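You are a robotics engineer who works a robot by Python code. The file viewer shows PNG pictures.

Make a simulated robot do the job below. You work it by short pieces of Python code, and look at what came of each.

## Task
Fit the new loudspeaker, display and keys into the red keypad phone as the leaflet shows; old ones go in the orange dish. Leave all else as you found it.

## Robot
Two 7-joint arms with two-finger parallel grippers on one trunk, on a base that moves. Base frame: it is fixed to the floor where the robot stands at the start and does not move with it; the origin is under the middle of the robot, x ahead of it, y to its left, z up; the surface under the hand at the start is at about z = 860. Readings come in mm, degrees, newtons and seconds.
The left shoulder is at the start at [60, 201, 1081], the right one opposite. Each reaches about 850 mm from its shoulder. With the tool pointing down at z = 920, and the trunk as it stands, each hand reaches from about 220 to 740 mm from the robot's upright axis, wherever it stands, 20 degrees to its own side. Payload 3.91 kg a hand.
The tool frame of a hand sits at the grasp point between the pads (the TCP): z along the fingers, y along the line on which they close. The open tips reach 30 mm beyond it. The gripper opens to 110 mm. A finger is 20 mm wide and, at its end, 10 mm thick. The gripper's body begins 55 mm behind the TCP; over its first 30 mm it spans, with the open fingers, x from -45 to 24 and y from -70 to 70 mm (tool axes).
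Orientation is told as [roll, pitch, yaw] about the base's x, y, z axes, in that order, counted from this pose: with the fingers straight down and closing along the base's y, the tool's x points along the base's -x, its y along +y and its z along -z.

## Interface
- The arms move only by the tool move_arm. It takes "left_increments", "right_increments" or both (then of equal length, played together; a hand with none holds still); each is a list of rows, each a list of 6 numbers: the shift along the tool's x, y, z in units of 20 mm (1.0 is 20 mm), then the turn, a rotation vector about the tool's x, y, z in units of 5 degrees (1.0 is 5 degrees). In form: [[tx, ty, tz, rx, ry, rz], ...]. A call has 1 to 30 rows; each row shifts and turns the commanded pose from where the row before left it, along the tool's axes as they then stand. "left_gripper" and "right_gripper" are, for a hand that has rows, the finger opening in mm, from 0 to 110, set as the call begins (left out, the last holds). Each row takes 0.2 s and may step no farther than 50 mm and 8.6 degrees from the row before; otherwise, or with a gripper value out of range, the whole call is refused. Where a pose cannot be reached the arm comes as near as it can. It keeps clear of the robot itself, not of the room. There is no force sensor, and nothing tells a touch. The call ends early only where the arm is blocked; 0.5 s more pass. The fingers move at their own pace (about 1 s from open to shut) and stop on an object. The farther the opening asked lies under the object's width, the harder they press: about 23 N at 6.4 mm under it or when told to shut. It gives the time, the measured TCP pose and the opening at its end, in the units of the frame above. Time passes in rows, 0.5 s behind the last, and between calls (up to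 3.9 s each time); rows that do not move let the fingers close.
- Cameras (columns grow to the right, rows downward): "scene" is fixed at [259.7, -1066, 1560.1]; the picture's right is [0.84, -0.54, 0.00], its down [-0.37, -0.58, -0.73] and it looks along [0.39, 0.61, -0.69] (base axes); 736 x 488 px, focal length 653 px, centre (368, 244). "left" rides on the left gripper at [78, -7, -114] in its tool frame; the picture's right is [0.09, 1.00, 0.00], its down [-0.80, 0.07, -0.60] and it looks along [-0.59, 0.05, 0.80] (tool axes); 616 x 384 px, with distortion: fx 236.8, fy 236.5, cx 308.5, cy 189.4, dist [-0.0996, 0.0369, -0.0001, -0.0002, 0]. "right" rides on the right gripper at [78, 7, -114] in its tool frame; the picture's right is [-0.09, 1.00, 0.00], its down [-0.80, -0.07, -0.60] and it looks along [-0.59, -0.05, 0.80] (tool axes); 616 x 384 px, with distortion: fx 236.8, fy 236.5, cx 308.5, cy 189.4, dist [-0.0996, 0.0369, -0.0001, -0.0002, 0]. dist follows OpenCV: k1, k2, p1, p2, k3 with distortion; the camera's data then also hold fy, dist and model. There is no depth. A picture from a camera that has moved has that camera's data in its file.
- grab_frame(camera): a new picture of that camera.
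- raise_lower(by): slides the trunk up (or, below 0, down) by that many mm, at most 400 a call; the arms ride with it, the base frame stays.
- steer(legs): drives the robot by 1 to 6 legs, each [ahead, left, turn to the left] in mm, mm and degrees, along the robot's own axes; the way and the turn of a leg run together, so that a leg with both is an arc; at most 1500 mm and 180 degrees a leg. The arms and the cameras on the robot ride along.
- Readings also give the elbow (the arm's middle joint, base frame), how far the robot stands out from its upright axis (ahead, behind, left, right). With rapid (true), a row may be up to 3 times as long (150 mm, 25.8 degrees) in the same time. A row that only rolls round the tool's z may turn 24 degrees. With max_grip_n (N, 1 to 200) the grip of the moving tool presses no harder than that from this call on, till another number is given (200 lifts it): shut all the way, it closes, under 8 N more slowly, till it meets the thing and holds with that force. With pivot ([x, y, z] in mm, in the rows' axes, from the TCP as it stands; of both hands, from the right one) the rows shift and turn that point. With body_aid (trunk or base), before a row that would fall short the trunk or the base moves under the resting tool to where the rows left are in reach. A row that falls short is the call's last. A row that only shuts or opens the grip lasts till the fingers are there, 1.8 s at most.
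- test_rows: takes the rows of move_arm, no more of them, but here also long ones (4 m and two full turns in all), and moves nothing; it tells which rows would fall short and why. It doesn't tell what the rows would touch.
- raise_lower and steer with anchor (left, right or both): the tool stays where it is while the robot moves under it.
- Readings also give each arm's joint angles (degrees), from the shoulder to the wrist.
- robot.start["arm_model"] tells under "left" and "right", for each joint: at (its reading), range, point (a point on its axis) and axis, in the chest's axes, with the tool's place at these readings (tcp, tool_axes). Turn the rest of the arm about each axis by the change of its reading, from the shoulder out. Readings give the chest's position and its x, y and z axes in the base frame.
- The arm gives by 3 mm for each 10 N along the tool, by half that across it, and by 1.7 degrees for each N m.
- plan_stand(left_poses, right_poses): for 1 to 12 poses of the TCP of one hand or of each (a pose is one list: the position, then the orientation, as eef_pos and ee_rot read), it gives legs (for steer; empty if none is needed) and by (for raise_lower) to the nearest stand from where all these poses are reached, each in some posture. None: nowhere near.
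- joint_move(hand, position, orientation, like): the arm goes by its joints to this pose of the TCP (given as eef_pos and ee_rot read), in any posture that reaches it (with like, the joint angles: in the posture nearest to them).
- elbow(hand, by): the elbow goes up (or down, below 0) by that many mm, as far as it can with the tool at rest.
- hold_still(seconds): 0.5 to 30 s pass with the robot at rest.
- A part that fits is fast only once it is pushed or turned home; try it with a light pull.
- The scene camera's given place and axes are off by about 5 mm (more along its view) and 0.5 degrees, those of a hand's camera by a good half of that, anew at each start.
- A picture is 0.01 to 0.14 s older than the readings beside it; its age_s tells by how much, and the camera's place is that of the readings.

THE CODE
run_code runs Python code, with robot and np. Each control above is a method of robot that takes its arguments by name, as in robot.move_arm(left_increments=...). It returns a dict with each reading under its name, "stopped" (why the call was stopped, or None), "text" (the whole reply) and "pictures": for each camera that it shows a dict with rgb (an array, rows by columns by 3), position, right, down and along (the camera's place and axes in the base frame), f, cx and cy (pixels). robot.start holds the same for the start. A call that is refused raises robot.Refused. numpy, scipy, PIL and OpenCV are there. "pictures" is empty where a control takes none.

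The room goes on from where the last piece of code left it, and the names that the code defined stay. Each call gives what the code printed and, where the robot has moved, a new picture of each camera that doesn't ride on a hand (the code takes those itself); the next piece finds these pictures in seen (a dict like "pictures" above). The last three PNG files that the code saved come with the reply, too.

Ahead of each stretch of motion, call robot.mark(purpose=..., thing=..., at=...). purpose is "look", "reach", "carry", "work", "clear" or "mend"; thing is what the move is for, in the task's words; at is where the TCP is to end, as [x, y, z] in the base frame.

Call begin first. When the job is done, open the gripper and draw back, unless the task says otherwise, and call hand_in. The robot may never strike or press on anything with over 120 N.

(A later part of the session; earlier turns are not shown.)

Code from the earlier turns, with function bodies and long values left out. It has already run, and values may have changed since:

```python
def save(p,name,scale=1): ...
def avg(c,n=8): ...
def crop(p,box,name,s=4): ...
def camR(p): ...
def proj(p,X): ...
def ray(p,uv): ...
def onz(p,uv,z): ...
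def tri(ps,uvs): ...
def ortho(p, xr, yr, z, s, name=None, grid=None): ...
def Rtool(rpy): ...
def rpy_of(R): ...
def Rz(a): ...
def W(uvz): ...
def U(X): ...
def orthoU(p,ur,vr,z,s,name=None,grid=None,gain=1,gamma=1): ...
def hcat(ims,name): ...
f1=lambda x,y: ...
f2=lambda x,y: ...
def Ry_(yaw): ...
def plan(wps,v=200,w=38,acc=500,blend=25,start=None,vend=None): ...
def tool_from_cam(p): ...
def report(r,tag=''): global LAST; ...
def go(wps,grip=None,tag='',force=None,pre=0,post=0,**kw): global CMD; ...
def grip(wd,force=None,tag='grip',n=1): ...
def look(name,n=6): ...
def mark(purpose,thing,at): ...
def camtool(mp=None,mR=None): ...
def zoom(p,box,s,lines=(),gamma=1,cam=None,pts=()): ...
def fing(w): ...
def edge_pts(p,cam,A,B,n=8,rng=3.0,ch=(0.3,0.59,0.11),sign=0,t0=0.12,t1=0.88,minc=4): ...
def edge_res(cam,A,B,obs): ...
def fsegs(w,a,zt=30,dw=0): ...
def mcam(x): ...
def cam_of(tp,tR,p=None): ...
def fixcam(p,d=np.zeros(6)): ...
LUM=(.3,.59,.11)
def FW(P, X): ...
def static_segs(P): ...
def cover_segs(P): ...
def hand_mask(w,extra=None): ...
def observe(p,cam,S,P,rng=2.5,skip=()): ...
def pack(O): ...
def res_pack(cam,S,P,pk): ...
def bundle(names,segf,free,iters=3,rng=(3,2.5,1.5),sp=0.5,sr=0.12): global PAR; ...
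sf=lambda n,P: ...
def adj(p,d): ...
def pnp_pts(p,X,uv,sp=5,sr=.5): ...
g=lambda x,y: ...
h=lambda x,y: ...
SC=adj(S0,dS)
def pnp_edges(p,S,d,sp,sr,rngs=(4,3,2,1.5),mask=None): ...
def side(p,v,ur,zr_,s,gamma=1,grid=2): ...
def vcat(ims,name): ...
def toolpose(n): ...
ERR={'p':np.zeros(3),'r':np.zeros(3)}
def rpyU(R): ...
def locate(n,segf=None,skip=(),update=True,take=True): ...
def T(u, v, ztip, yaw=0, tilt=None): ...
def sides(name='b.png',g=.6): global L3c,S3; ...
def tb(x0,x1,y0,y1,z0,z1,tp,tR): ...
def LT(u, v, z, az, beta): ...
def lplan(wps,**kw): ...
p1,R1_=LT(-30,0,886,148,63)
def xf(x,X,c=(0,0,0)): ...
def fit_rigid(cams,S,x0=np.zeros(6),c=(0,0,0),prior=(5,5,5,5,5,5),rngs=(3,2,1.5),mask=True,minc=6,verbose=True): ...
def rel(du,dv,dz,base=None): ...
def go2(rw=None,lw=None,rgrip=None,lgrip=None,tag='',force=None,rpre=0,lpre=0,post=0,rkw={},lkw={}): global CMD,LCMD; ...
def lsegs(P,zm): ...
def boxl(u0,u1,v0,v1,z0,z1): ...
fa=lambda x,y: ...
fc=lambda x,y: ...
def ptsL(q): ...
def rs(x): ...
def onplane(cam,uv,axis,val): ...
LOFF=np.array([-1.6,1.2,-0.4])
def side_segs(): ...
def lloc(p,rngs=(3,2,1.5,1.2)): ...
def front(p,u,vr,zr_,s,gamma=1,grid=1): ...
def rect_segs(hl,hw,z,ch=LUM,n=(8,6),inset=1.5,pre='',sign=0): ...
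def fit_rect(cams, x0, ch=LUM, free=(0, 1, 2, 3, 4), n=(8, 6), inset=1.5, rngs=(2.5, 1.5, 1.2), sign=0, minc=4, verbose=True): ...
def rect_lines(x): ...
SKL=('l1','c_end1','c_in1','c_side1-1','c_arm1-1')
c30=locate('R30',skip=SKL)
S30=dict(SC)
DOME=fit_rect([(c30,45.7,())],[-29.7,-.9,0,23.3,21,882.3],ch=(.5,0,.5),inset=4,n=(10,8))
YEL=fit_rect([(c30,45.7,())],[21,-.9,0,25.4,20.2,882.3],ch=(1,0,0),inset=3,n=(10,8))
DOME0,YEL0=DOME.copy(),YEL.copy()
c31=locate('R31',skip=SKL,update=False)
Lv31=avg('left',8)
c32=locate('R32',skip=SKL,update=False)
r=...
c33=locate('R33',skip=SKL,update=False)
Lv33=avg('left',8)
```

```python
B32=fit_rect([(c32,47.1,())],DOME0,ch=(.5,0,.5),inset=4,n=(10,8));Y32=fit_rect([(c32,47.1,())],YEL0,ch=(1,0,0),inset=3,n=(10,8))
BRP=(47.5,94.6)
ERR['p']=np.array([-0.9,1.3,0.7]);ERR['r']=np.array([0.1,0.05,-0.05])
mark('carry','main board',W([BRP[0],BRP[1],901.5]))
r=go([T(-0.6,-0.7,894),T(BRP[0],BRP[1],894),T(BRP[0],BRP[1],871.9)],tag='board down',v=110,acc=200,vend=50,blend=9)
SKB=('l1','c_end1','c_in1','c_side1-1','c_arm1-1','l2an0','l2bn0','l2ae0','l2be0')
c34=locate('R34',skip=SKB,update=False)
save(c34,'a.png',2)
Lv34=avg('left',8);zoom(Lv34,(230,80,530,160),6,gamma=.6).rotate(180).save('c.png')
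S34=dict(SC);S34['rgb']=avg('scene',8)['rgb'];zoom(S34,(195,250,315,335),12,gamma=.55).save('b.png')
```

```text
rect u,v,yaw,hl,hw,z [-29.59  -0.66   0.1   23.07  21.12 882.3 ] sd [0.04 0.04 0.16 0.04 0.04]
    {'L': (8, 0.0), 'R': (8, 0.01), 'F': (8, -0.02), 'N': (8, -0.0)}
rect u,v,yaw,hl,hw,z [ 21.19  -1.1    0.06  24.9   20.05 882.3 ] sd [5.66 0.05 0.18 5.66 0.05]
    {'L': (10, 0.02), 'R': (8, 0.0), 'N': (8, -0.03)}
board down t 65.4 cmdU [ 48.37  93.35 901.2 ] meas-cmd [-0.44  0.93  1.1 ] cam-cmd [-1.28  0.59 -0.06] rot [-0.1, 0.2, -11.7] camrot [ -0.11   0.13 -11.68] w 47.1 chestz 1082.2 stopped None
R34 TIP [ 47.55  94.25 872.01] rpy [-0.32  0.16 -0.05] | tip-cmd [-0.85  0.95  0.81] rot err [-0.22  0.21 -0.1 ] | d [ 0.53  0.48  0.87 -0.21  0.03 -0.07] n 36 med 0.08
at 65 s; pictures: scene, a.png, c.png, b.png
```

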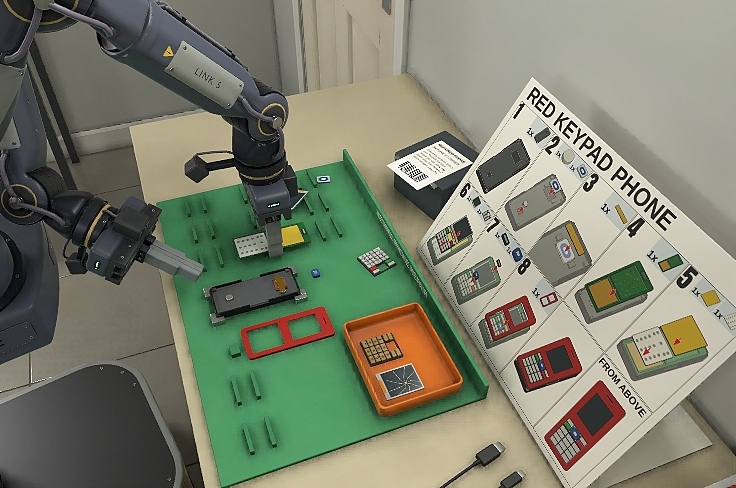

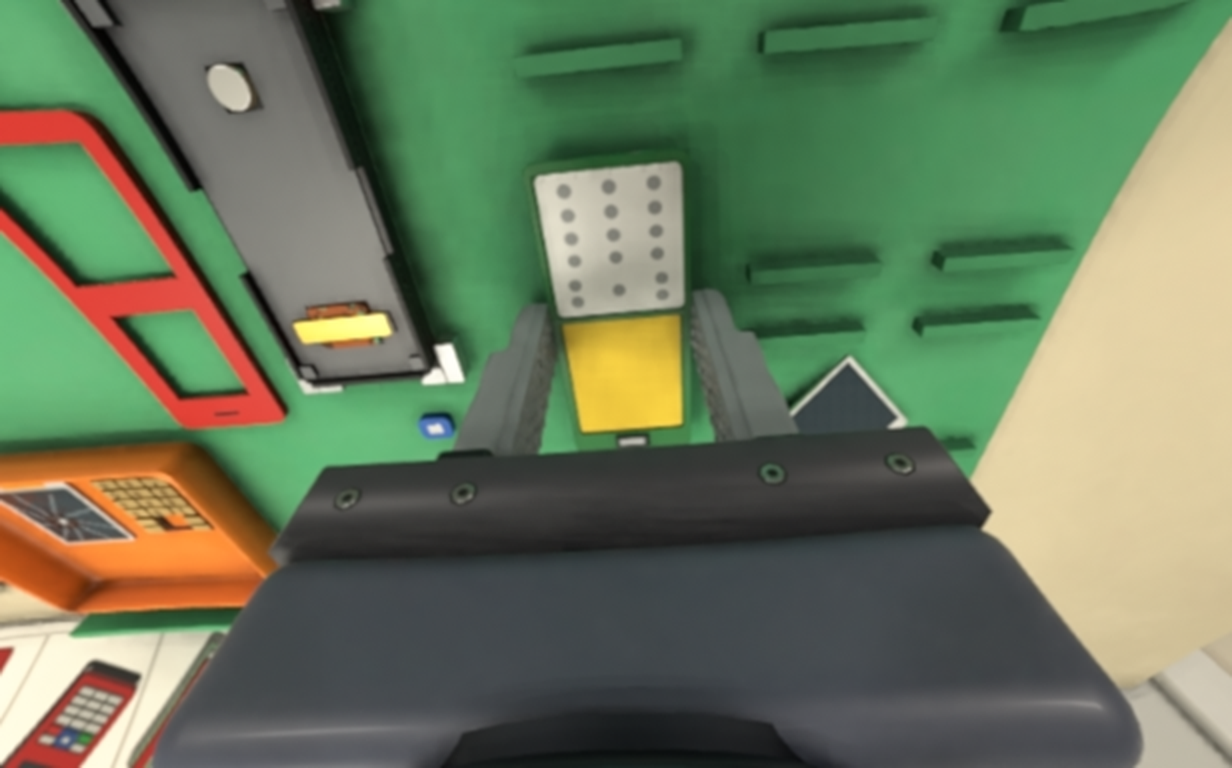

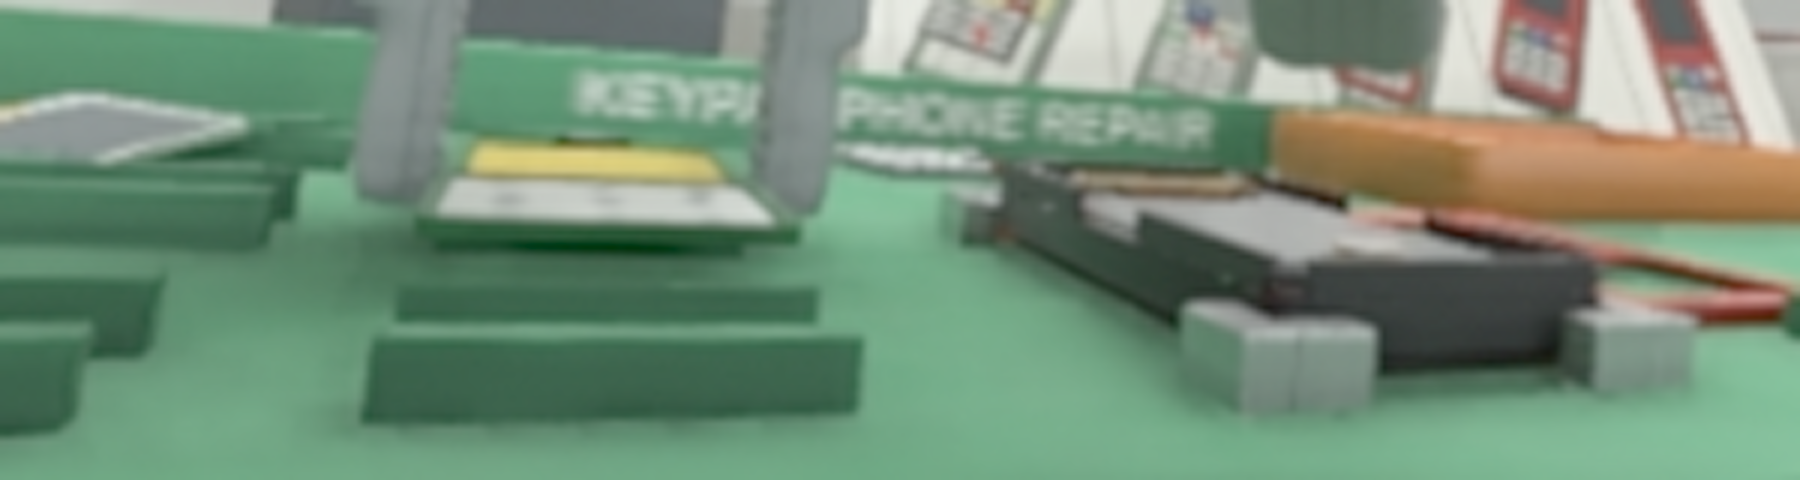

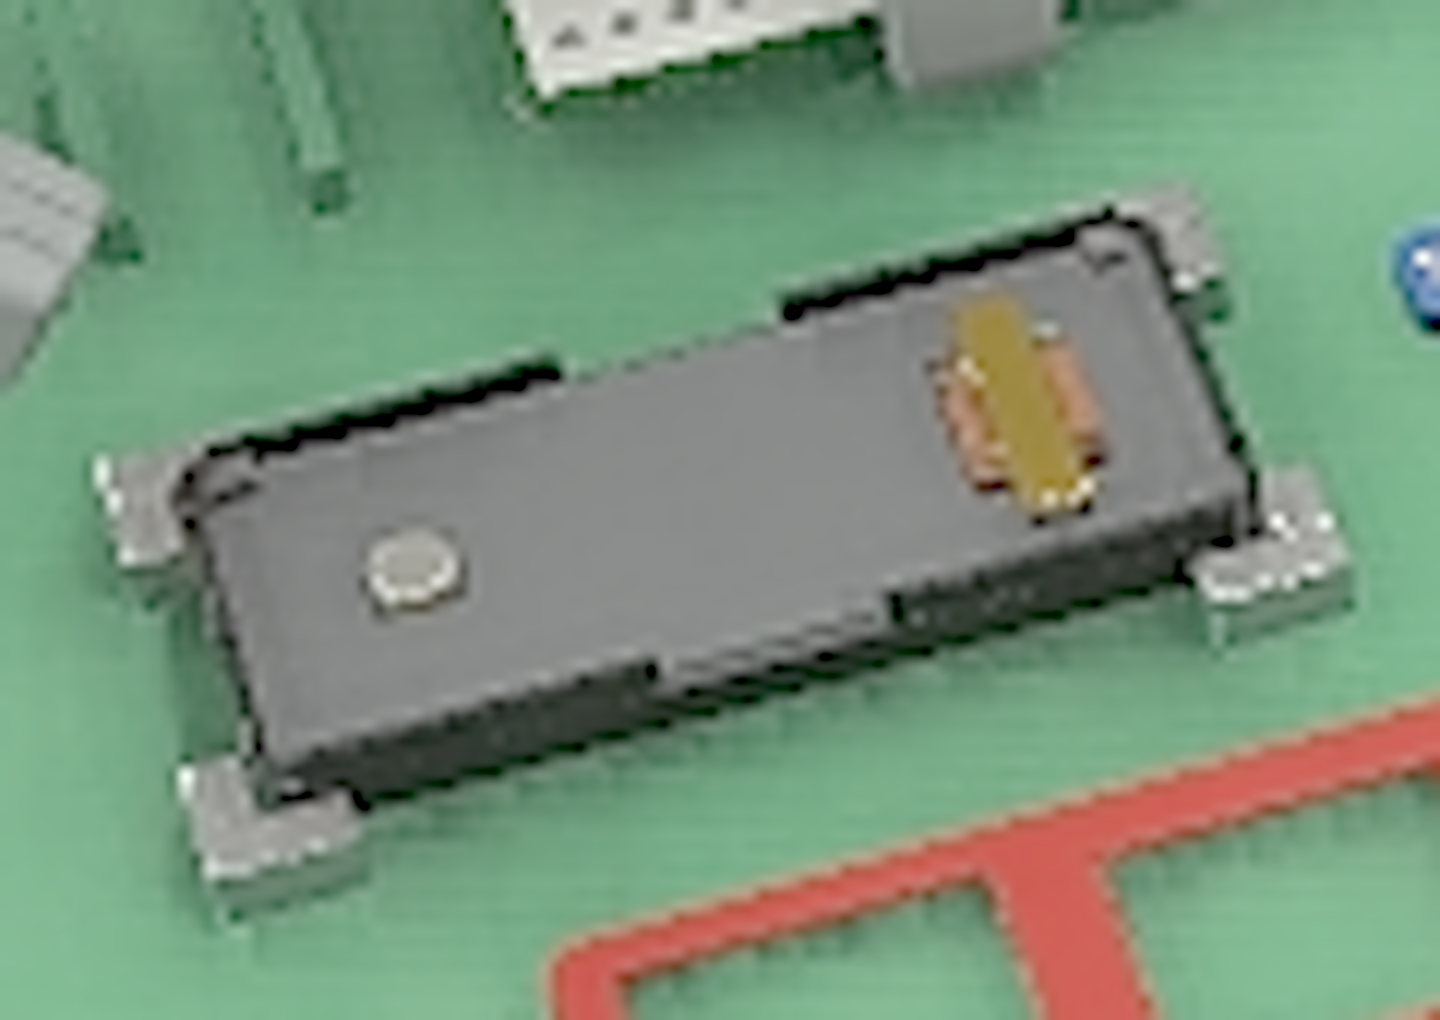

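```python
r=go([rel(0,0,-0.7)],tag='touch',v=5,acc=20)
mark('clear','main board',W([BRP[0],BRP[1],925]))
r=grip(55,tag='release')
c35=locate('R35',skip=SKB,update=False)
B35=fit_rect([(c35,55,())],[18.6,94.4,0,23.1,21.1,875.3],ch=(.5,0,.5),inset=4,n=(10,8),free=range(6))
LS34=lloc(Lv34)
hcat([orthoU(c35,(15,65),(-30,30),879,12,grid=5,gamma=.7),orthoU(S34,(15,65),(-30,30),879,12,grid=5,gamma=.7)],'a.png')
zoom(c35,(125,130,235,205),14,gamma=.7).save('b.png')
front(LS34,34,(-30,30),(872,886),22,.7).save('c.png')
```

```text
touch t 66.2 cmdU [ 48.37  93.35 900.5 ] meas-cmd [-0.52  0.81  1.7 ] cam-cmd [-0.82  0.13 -0.35] rot [0.0, 0.1, -11.6] camrot [  0.02   0.03 -11.65] w 47.1 chestz 1082.3 stopped None
release t 67.1 cmdU [ 48.37  93.35 900.5 ] meas-cmd [ 0.21 -0.27 -0.2 ] cam-cmd [-0.23 -0.58 -0.53] rot [0.0, 0.2, -11.7] camrot [  0.05   0.17 -11.68] w 54.8 chestz 1082.2 stopped None
R35 TIP [ 48.06  93.63 870.53] rpy [0.16 0.35 0.23] | tip-cmd [-0.34  0.33  0.03] rot err [0.26 0.4  0.18] | d [0.1  0.78 0.57 0.11 0.18 0.2 ] n 32 med 0.16
rect u,v,yaw,hl,hw,z [ 18.87  94.03   0.46  23.04  21.07 875.4 ] sd [2.68 0.23 0.13 1.21 1.11 7.35]
    {'L': (10, -0.01), 'R': (10, 0.01), 'F': (8, 0.0), 'N': (8, -0.0)}
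[-1.13 -0.68 -0.2   0.1  -0.21  0.08] 74 0.25
at 67 s; pictures: scene, a.png, b.png, c.png
```

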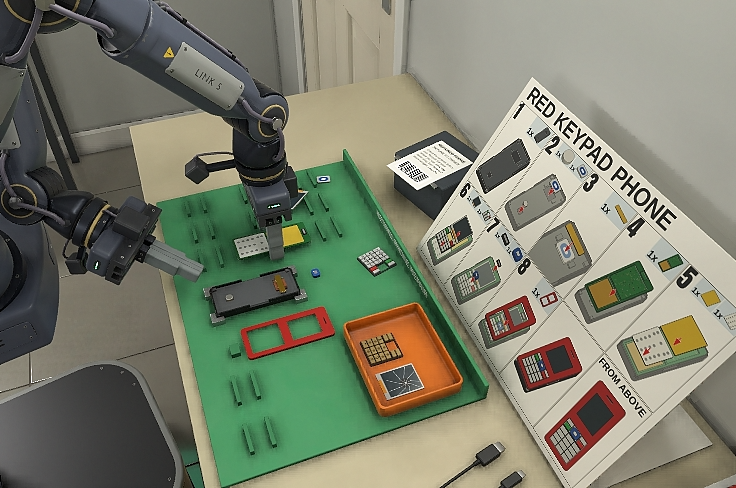

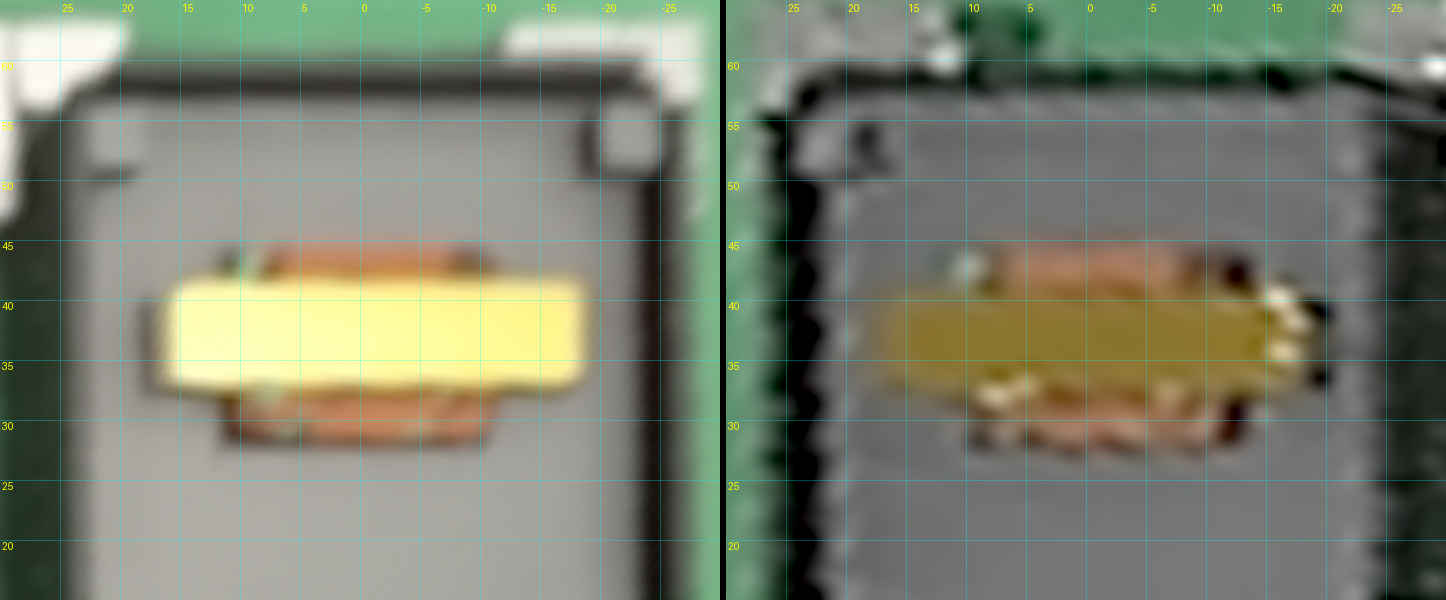

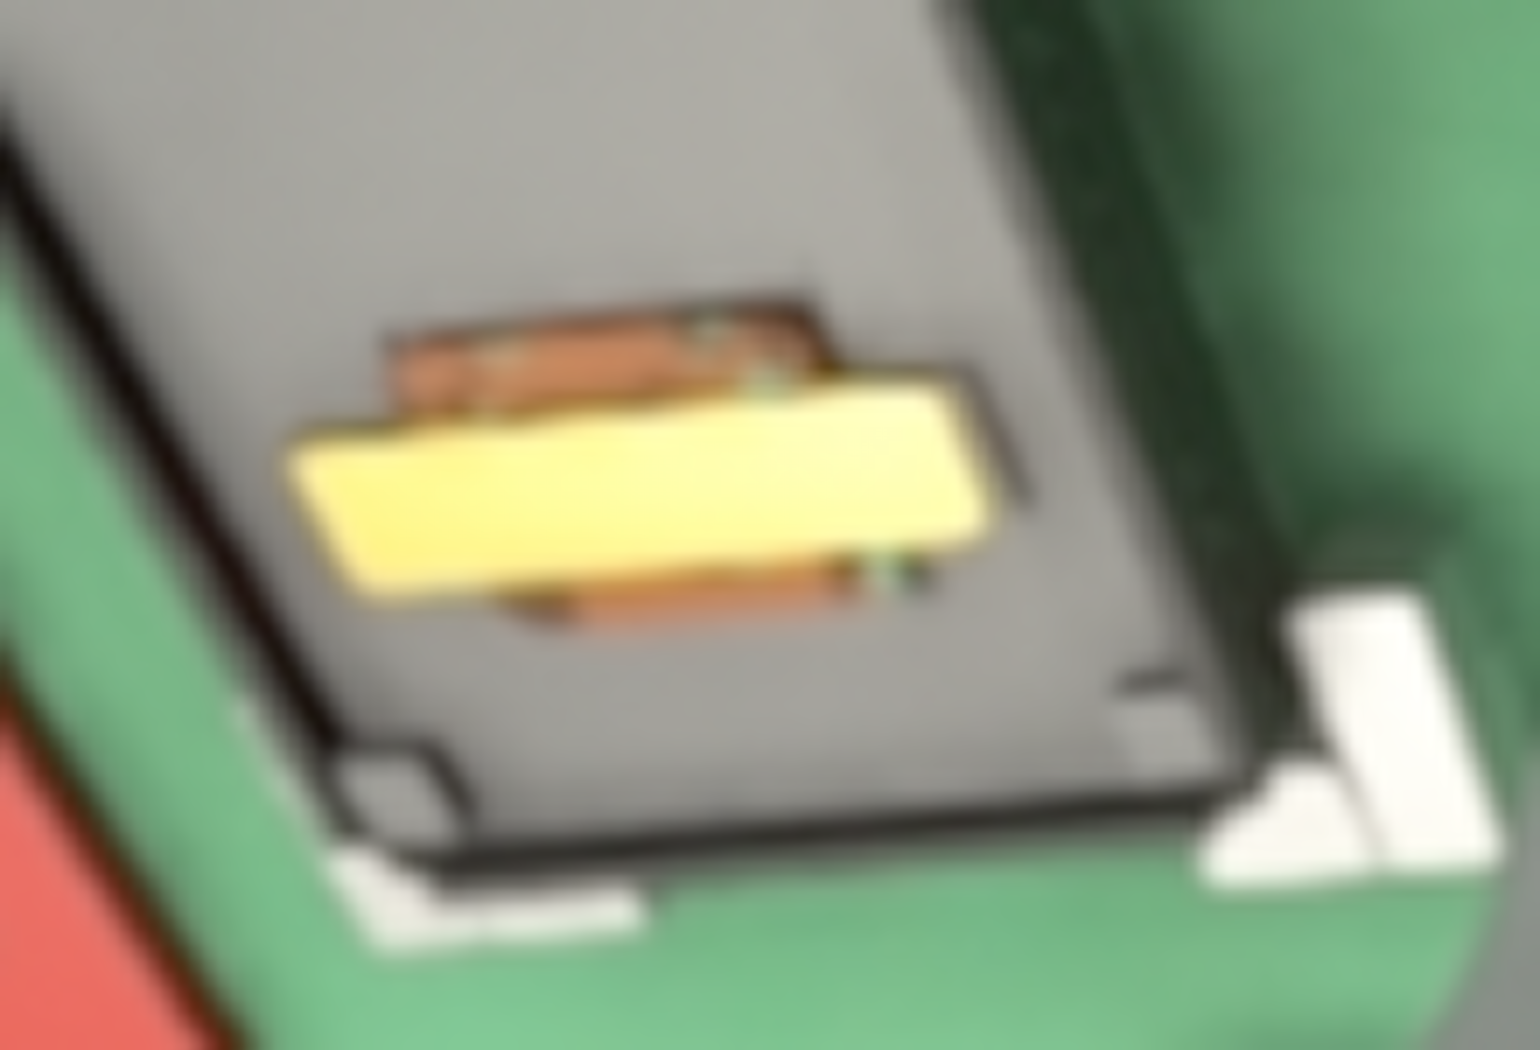

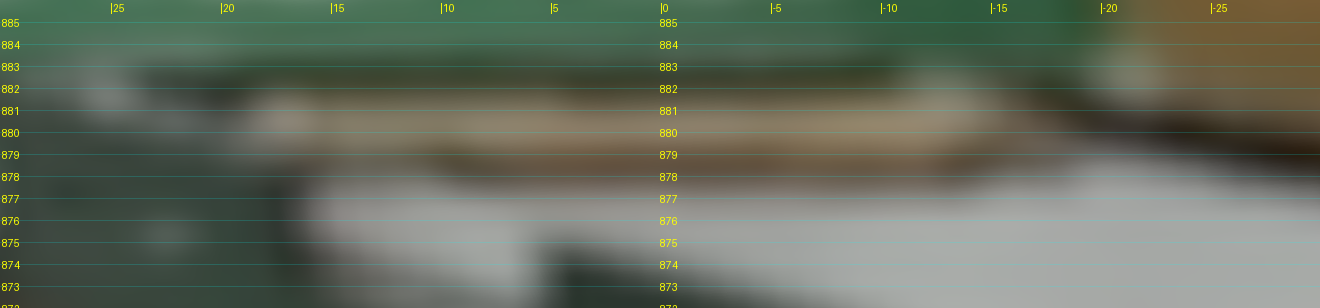

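```python
ERR['p']=np.array([-0.7,1.1,0.6]);ERR['r']=np.array([0.0,0.1,0])
mark('reach','speaker clamp bar',W([37,-0.7,909]))
wp=[T(47.8,94.2,893),T(37,-0.7,895,yaw=-90)]
rows,_=plan(wp,v=160,w=41,acc=500,blend=9);print(len(rows),robot.test_rows(right_increments=rows)['text'])
r=go(wp,tag='over bar',v=160,w=41,acc=500,blend=9)
c36=locate('R36',skip=('l1','l2','l3','ran','rbn','bn'),update=False)
save(c36,'a.png',2)
orthoU(c36,(-70,70),(-45,45),879,8,'b.png',grid=5,gamma=.7)
```

```text
13 every row is in reach
over bar t 70.2 cmdU [ 37.65  -1.8  924.4 ] meas-cmd [-0.58  0.69 -0.5 ] cam-cmd [-0.3   0.55  0.4 ] rot [-0.2, 0.3, -101.7] camrot [  -0.17    0.09 -101.65] w 54.8 chestz 1082.2 stopped None
R36 TIP [ 38.23  -0.14 895.15] rpy [ -0.17   0.29 -89.86] | tip-cmd [0.53 1.66 0.75] rot err [0.29 0.27 0.14] | d [0.97 0.96 0.35 0.2  0.   0.08] n 38 med 0.08
at 70 s; pictures: scene, a.png, b.png
```

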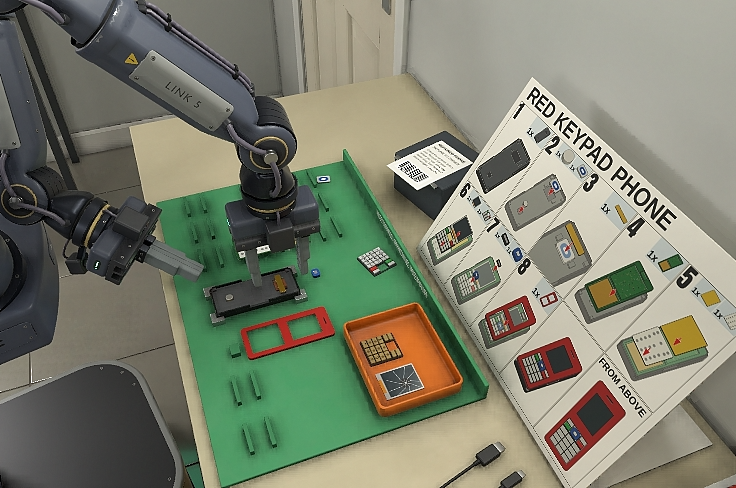

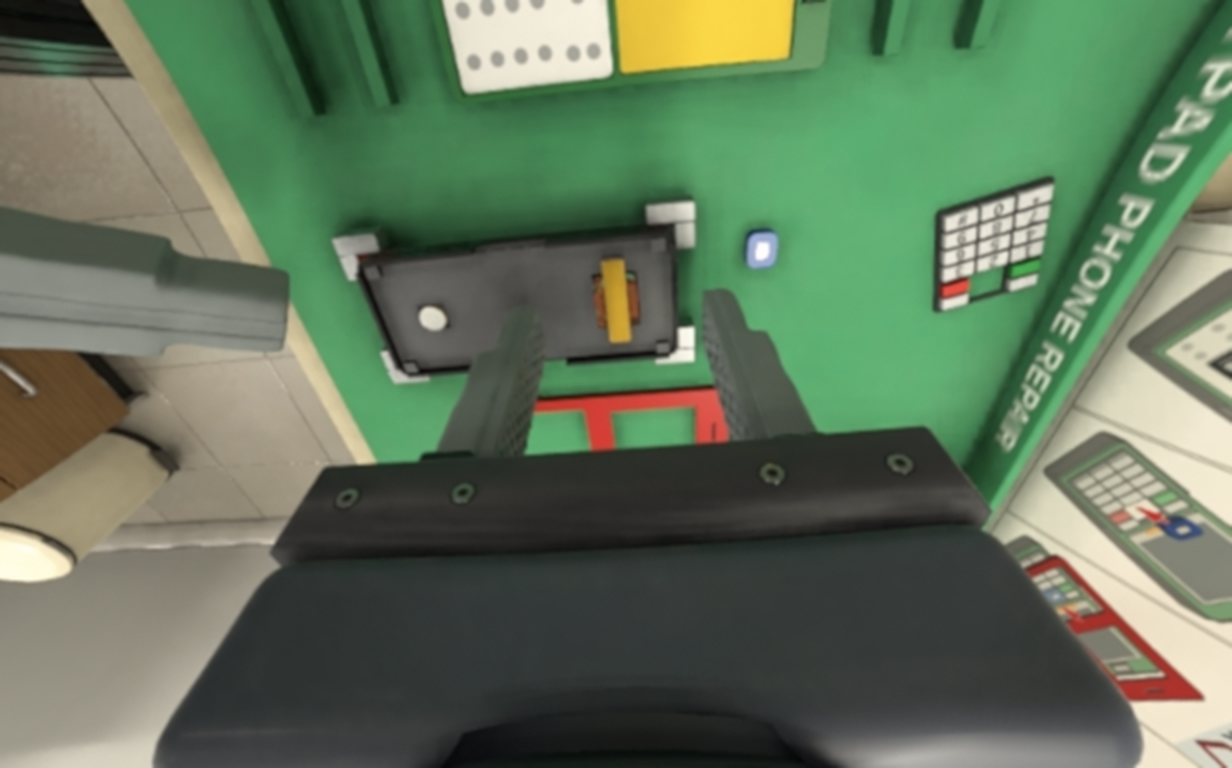

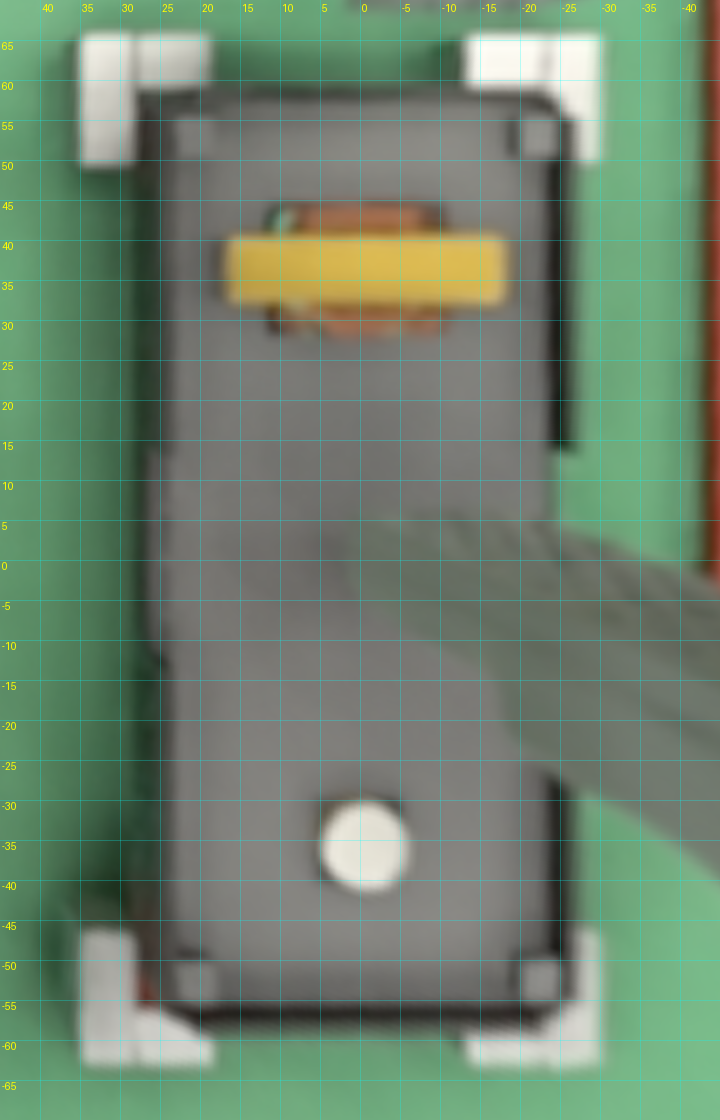

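```python
SK90=('l1','l2','l3','ran','rbn','bn')
BAR=fit_rect([(c36,54.8,()),(c34,None,()),(c35,None,())],[36.3,-.3,0,4.1,17.2,879.8],ch=(1,0,0),inset=1.5,n=(3,10),free=range(6))
BAR=fit_rect([(c36,54.8,())],BAR,ch=(1,0,0),inset=1.5,n=(3,10))
zoom(c36,(275,95,365,190),14,rect_lines(BAR),gamma=.7).save('a.png')
for c in (c36,c34): print('coin',fit_rect([(c,None,())],[-35.6,-.3,0,5.4,5.4,878.5],ch=LUM,inset=4.6,n=(2,2),free=(0,1,3,4),verbose=False).round(2))
print(fit_rect([(c36,None,()),(c34,None,())],[-35.6,-.3,0,5.4,5.4,878.5],ch=LUM,inset=4.6,n=(2,2),free=(0,1,3,4,5)))
```

```text
rect u,v,yaw,hl,hw,z [ 36.35  -0.3    0.19   4.17  17.01 880.44] sd [0.05 0.1  0.19 0.03 0.07 0.12]
    {'L': (3, -0.42), 'R': (3, 0.1), 'F': (10, 0.06), 'N': (10, 0.14)}
    {'L': (3, 0.37), 'R': (3, -0.49), 'F': (10, 0.12), 'N': (10, -0.34)}
    {'L': (3, 0.01), 'R': (3, 0.16), 'F': (10, -0.24), 'N': (10, 0.27)}
rect u,v,yaw,hl,hw,z [ 36.37  -0.08   0.05   4.11  17.13 880.44] sd [0.05 0.1  0.26 0.05 0.1 ]
    {'L': (3, 0.06), 'R': (3, -0.01), 'F': (10, 0.02), 'N': (10, -0.04)}
coin [-36.09  -0.89   0.     5.24   5.12 878.5 ]
coin [-35.98  -0.65   0.     4.91   6.04 878.5 ]
rect u,v,yaw,hl,hw,z [-35.92  -0.92   0.     5.07   5.13 879.18] sd [0.06 0.24 0.06 0.1  0.31]
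    {'L': (2, -0.43), 'R': (2, 0.42), 'F': (2, -0.38), 'N': (2, -0.01)}
    {'L': (2, 0.19), 'R': (2, -0.17), 'F': (2, 0.13), 'N': (2, 0.0)}
[-35.91771852  -0.91819795   0.           5.06593074   5.13201756 879.1797946 ]
at 70 s; pictures: a.png
```

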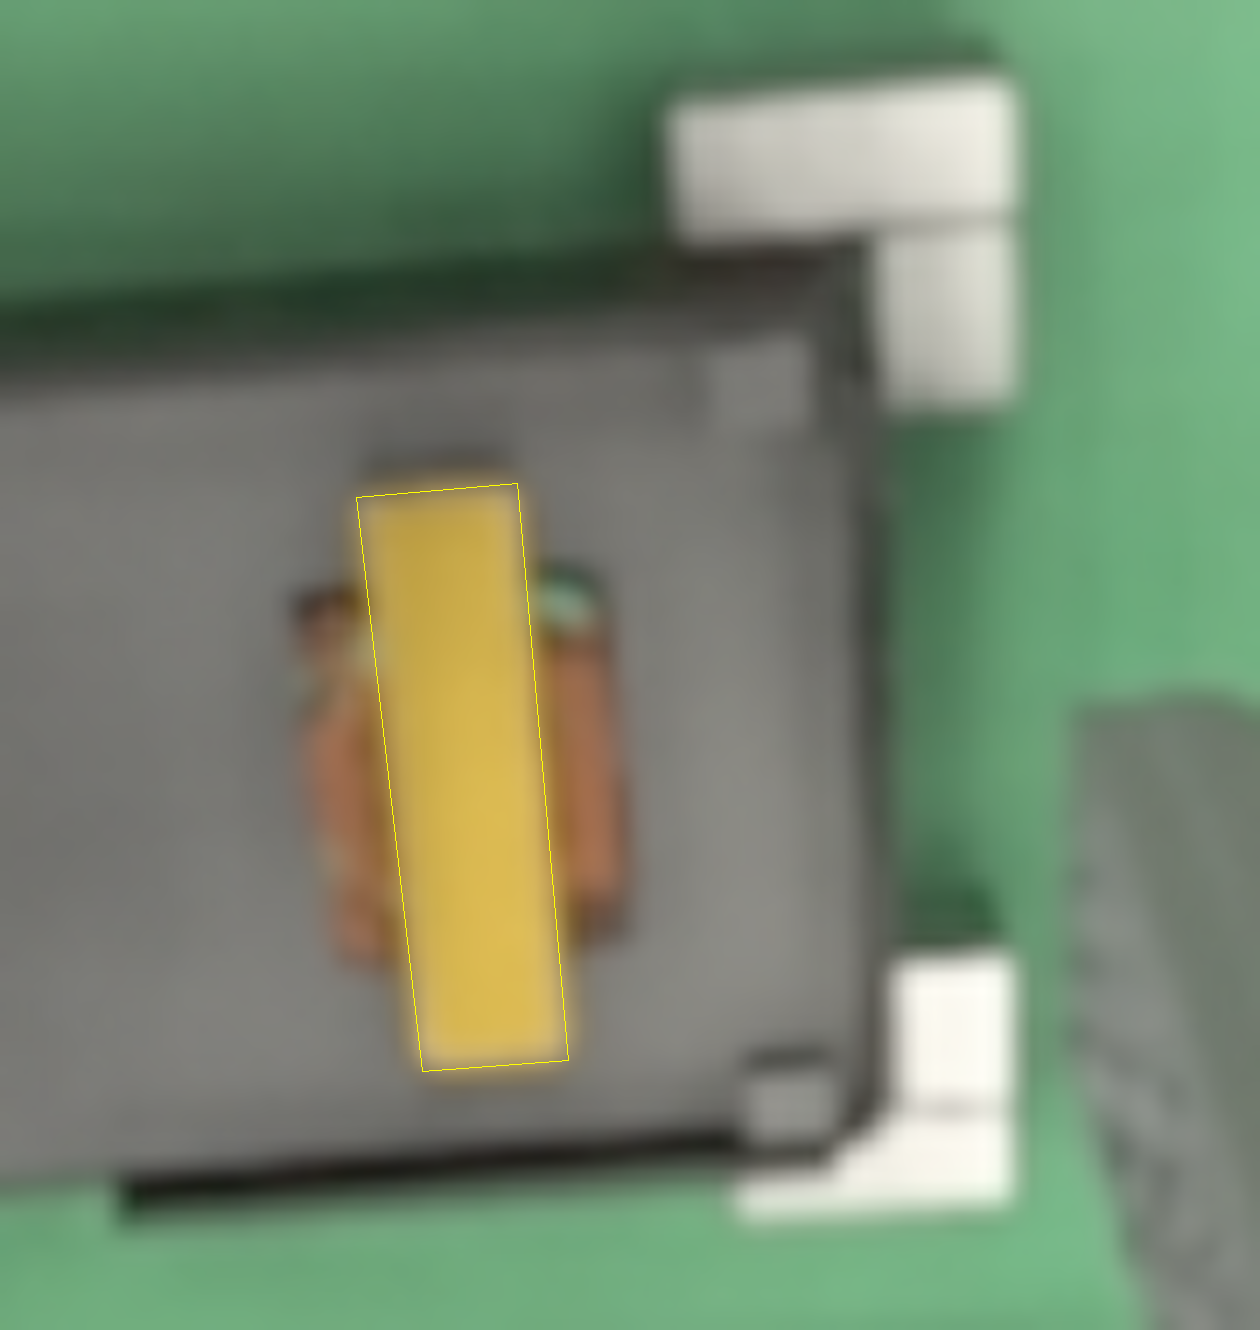

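```python
ERR['p']=np.array([0.4,1.55,0.75]);ERR['r']=np.array([0.2,0.2,0.1])
r=go([T(36.37,-0.2,886,yaw=-90),T(36.37,-0.2,879.0,yaw=-90)],grip=13,tag='at bar',v=16,acc=100,vend=25,blend=3)
c37=locate('R37',skip=SK90,update=False)
Lv37=avg('left',8)
zoom(c37,(255,95,375,215),9,gamma=.7).save('a.png');zoom(Lv37,(240,90,400,150),10,gamma=.6).rotate(180).save('c.png')
```

```text
at bar t 72.0 cmdU [ 35.87  -1.65 908.25] meas-cmd [-0.53  1.5   1.75] cam-cmd [1.1  0.16 2.01] rot [0.1, -0.1, -101.6] camrot [   0.2    -0.13 -101.7 ] w 13.3 chestz 1082.2 stopped None
R37 TIP [ 36.62  -0.28 880.2 ] rpy [  0.17  -0.03 -89.89] | tip-cmd [0.65 1.47 1.95] rot err [0.17 0.03 0.22] | d [-0.43  1.23 -0.06  0.1   0.03  0.1 ] n 28 med 0.13
at 72 s; pictures: scene, a.png, c.png
```

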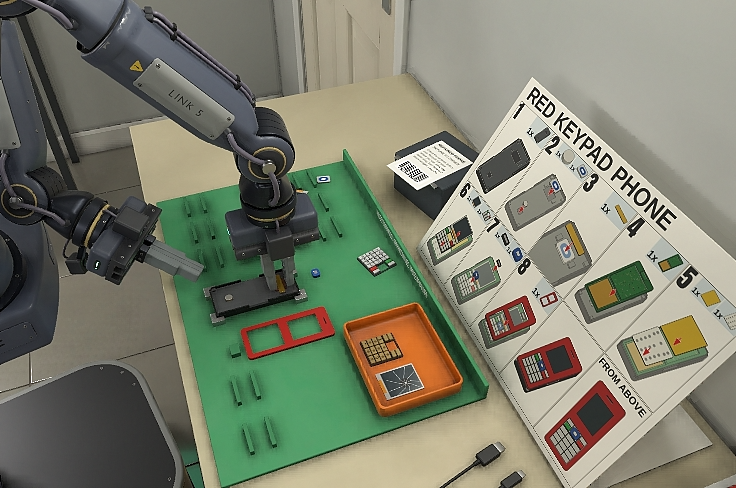

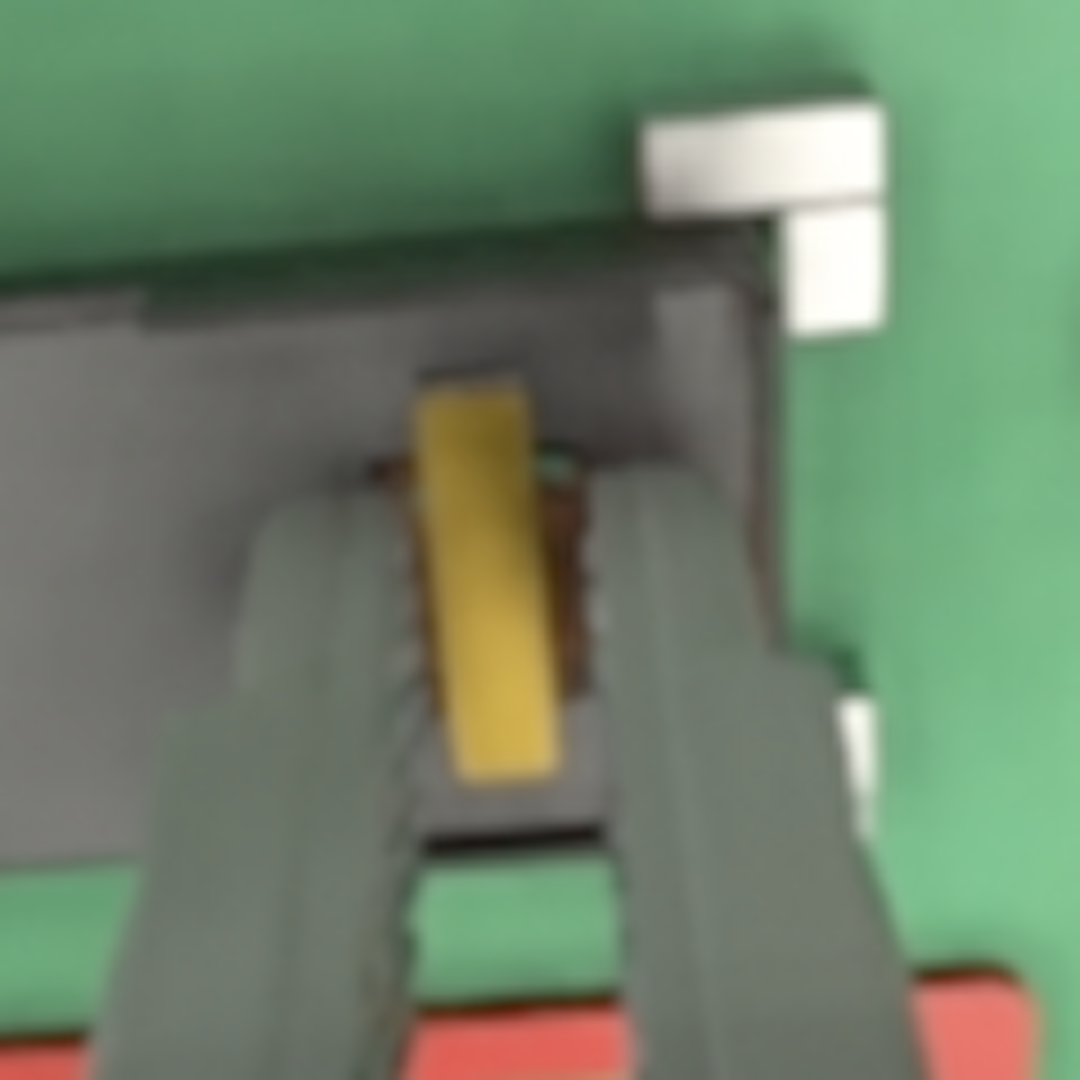

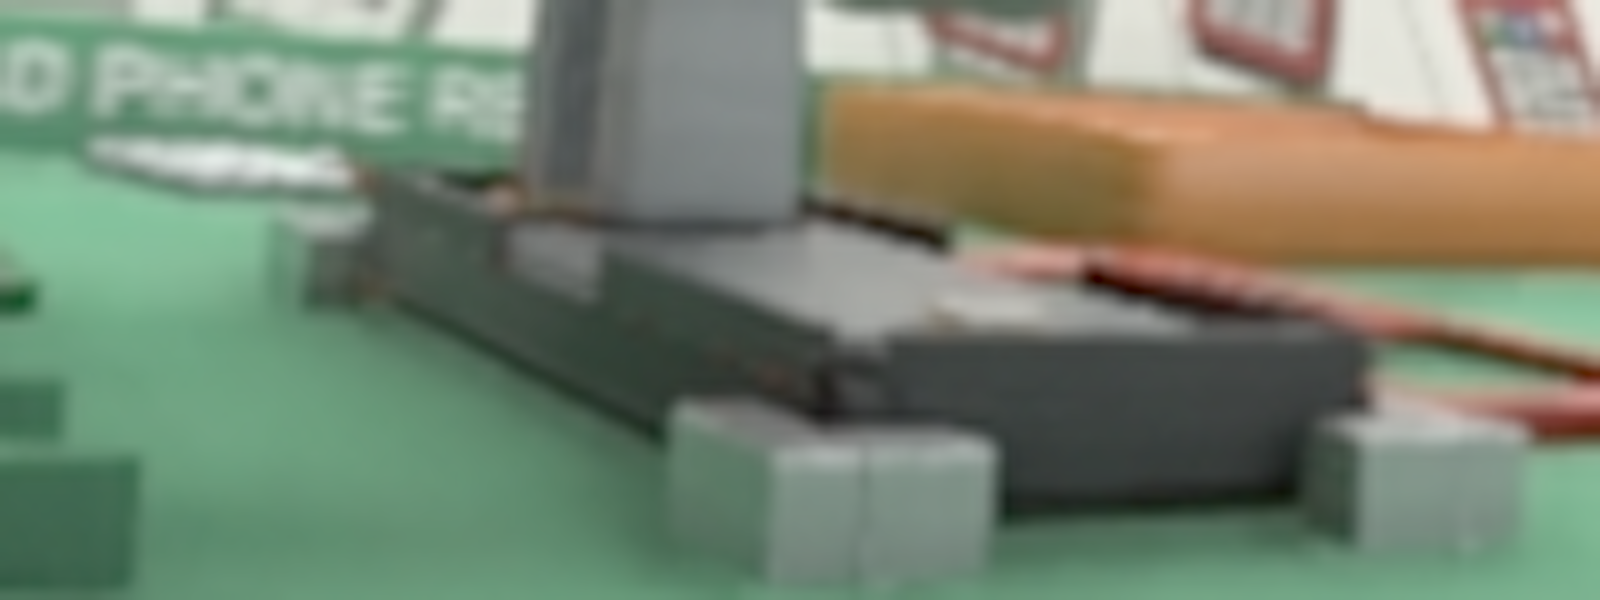

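```python
mark('work','speaker clamp bar',W([36.4,-0.2,913]))
r=go([rel(-0.25,0,0.65)],grip=0,force=8,tag='close',v=5,acc=30,post=5)
c38=locate('R38',skip=SK90,update=False)
if r['right_gripper_width']>5:
    r=go([rel(0,0,3.2)],tag='lift',v=8,acc=40)
c39=locate('R39',skip=SK90,update=False)
Lv39=avg('left',8)
hcat([zoom(c38,(255,95,375,215),7,gamma=.7),zoom(c39,(255,95,375,215),7,gamma=.7)],'a.png');zoom(Lv39,(240,90,400,150),10,gamma=.6).rotate(180).save('c.png')
```

```text
close t 73.9 cmdU [ 35.62  -1.65 908.9 ] meas-cmd [-1.61  0.51  0.3 ] cam-cmd [-1.05  0.76  0.31] rot [0.5, -0.1, -101.6] camrot [   0.39   -0.19 -101.6 ] w 7.0 chestz 1082.2 stopped None
R38 TIP [ 35.64  -0.26 880.25] rpy [  0.34  -0.06 -89.82] | tip-cmd [-0.08  1.49  1.35] rot err [ 0.14 -0.14  0.28] | d [0.89 0.66 1.03 0.13 0.04 0.06] n 28 med 0.1
lift t 74.8 cmdU [ 35.62  -1.65 912.1 ] meas-cmd [0.7 1.7 0.4] cam-cmd [ 1.19  0.77 -0.71] rot [0.5, -0.1, -101.6] camrot [   0.4    -0.1  -101.57] w 7.0 chestz 1082.2 stopped None
R39 TIP [ 36.07  -0.02 882.51] rpy [  0.34   0.03 -89.88] | tip-cmd [0.35 1.73 0.41] rot err [ 0.23 -0.14  0.22] | d [-0.91  0.84  1.12  0.13  0.06 -0.02] n 30 med 0.14
at 75 s; pictures: scene, a.png, c.png
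```

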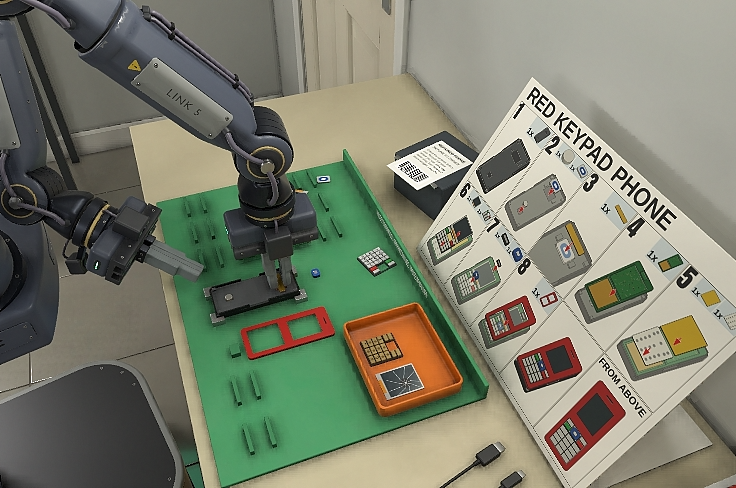

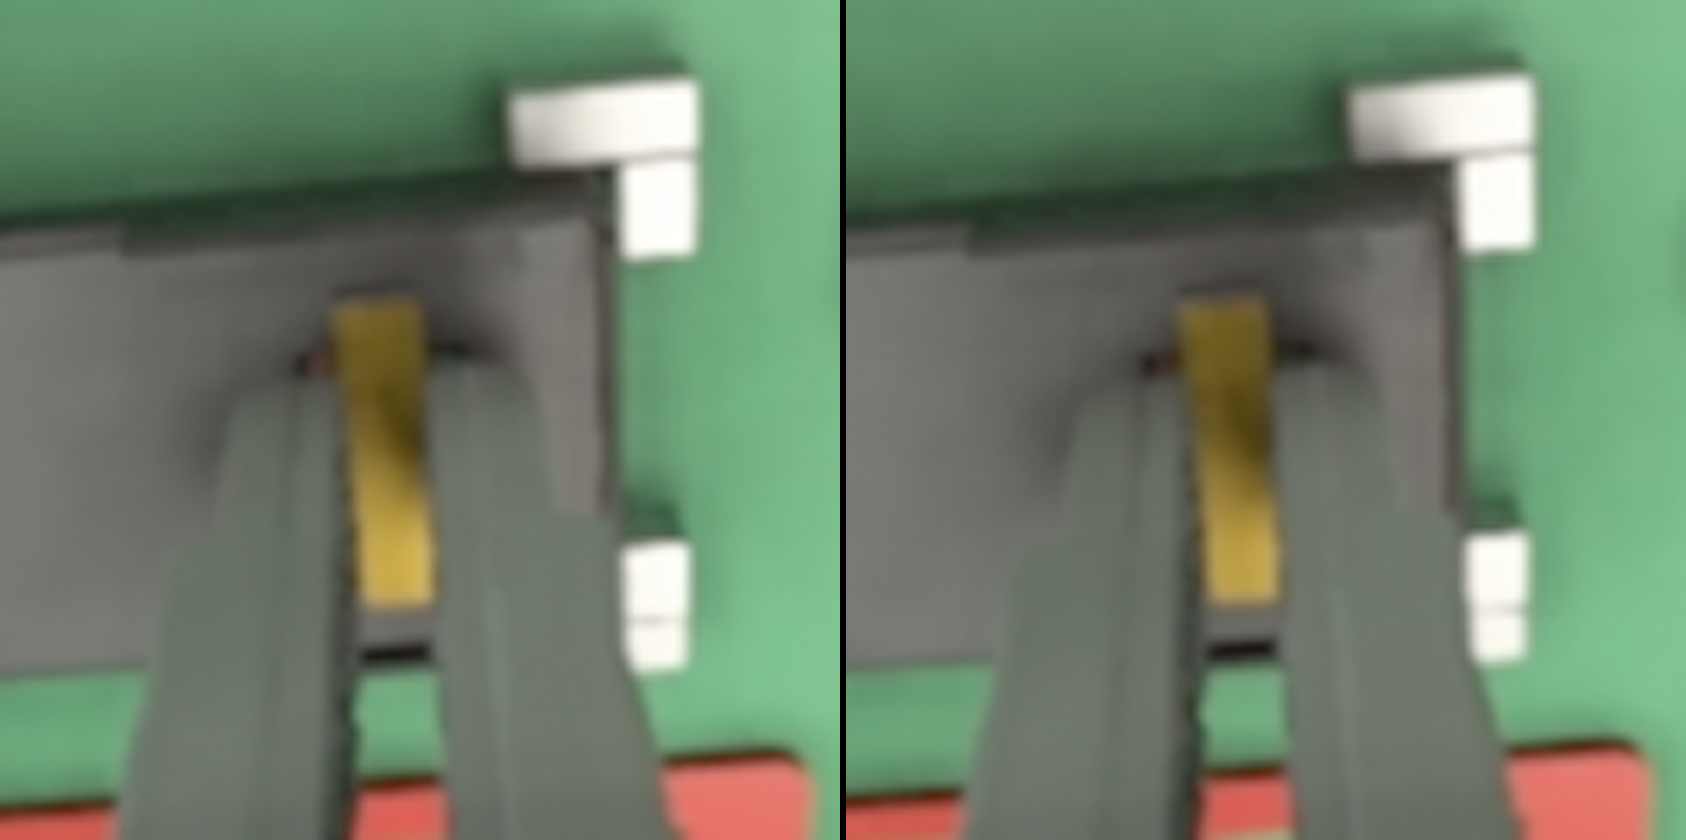

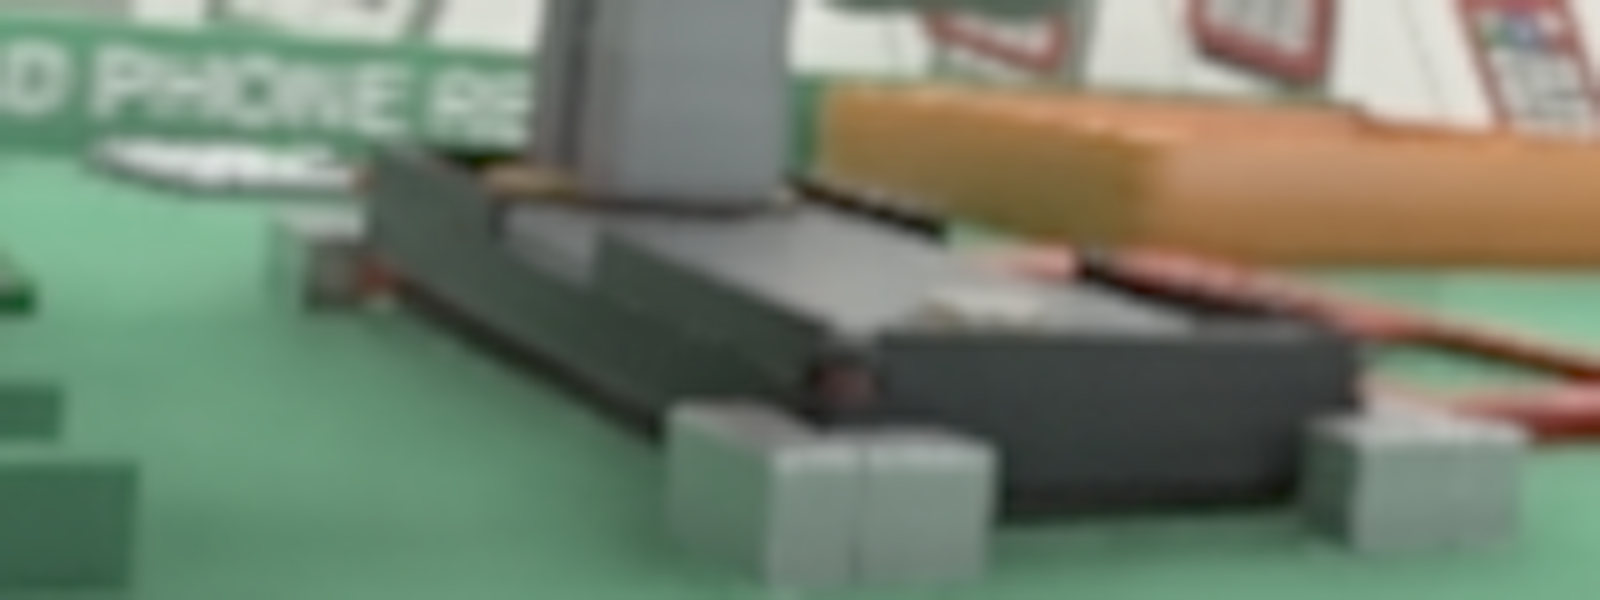

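```python
pa,_=LT(*(np.array([-18,6,893])-LOFF),148,63); pm,_=LT(*(np.array([-4,-2,882])-LOFF),148,63); pb,_=LT(*(np.array([-4,-2,873.6])-LOFF),148,63)
lw=[(pa,R1_),(pm,R1_),(pb,R1_)]
rows,_=lplan(lw,v=70,acc=200,vend=25,blend=6);print(len(rows),robot.test_rows(left_increments=rows)['text'])
mark('work','phone shell (hold it down)',pb)
r=go2(rw=[rel(0,0,-2.7)],rkw=dict(v=8,acc=40),lw=lw,lkw=dict(v=70,acc=200,vend=25,blend=6),tag='hold shell')
SK90L=SK90+('c_end','c_in','c_side1-1','c_side-1-1','c_arm1-1','c_arm-1-1')
c40=locate('R40',skip=SK90L,update=False)
Lv40=avg('left',8)
zoom(c40,(120,60,400,230),5,gamma=.7).save('a.png');zoom(Lv40,(160,50,440,190),5,gamma=.6).rotate(180).save('c.png')
```

```text
14 every row is in reach
hold shell t 77.7 cmdU [ 35.62  -1.65 909.4 ] meas-cmd [-0.21  0.19  0.3 ] cam-cmd [ 0.15  0.48 -0.78] rot [0.5, -0.1, -101.6] camrot [   0.43   -0.2  -101.64] w 7.0 chestz 1081.9 stopped None
   left cmdU [-21.2   8.6 896.5] meas-cmd [ 3.5 -3.   3.6] rot [-0.5, -63.6, -43.3] [  0.  -63.  -43.7] w 0.0
R40 TIP [ 35.79  -0.59 878.87] rpy [  0.43  -0.18 -89.92] | tip-cmd [ 0.07  1.16 -0.53] rot err [ 0.02 -0.23  0.18] | d [-0.2   0.67  0.25  0.02 -0.01  0.01] n 8 med 0.21
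at 78 s; pictures: scene, a.png, c.png
```

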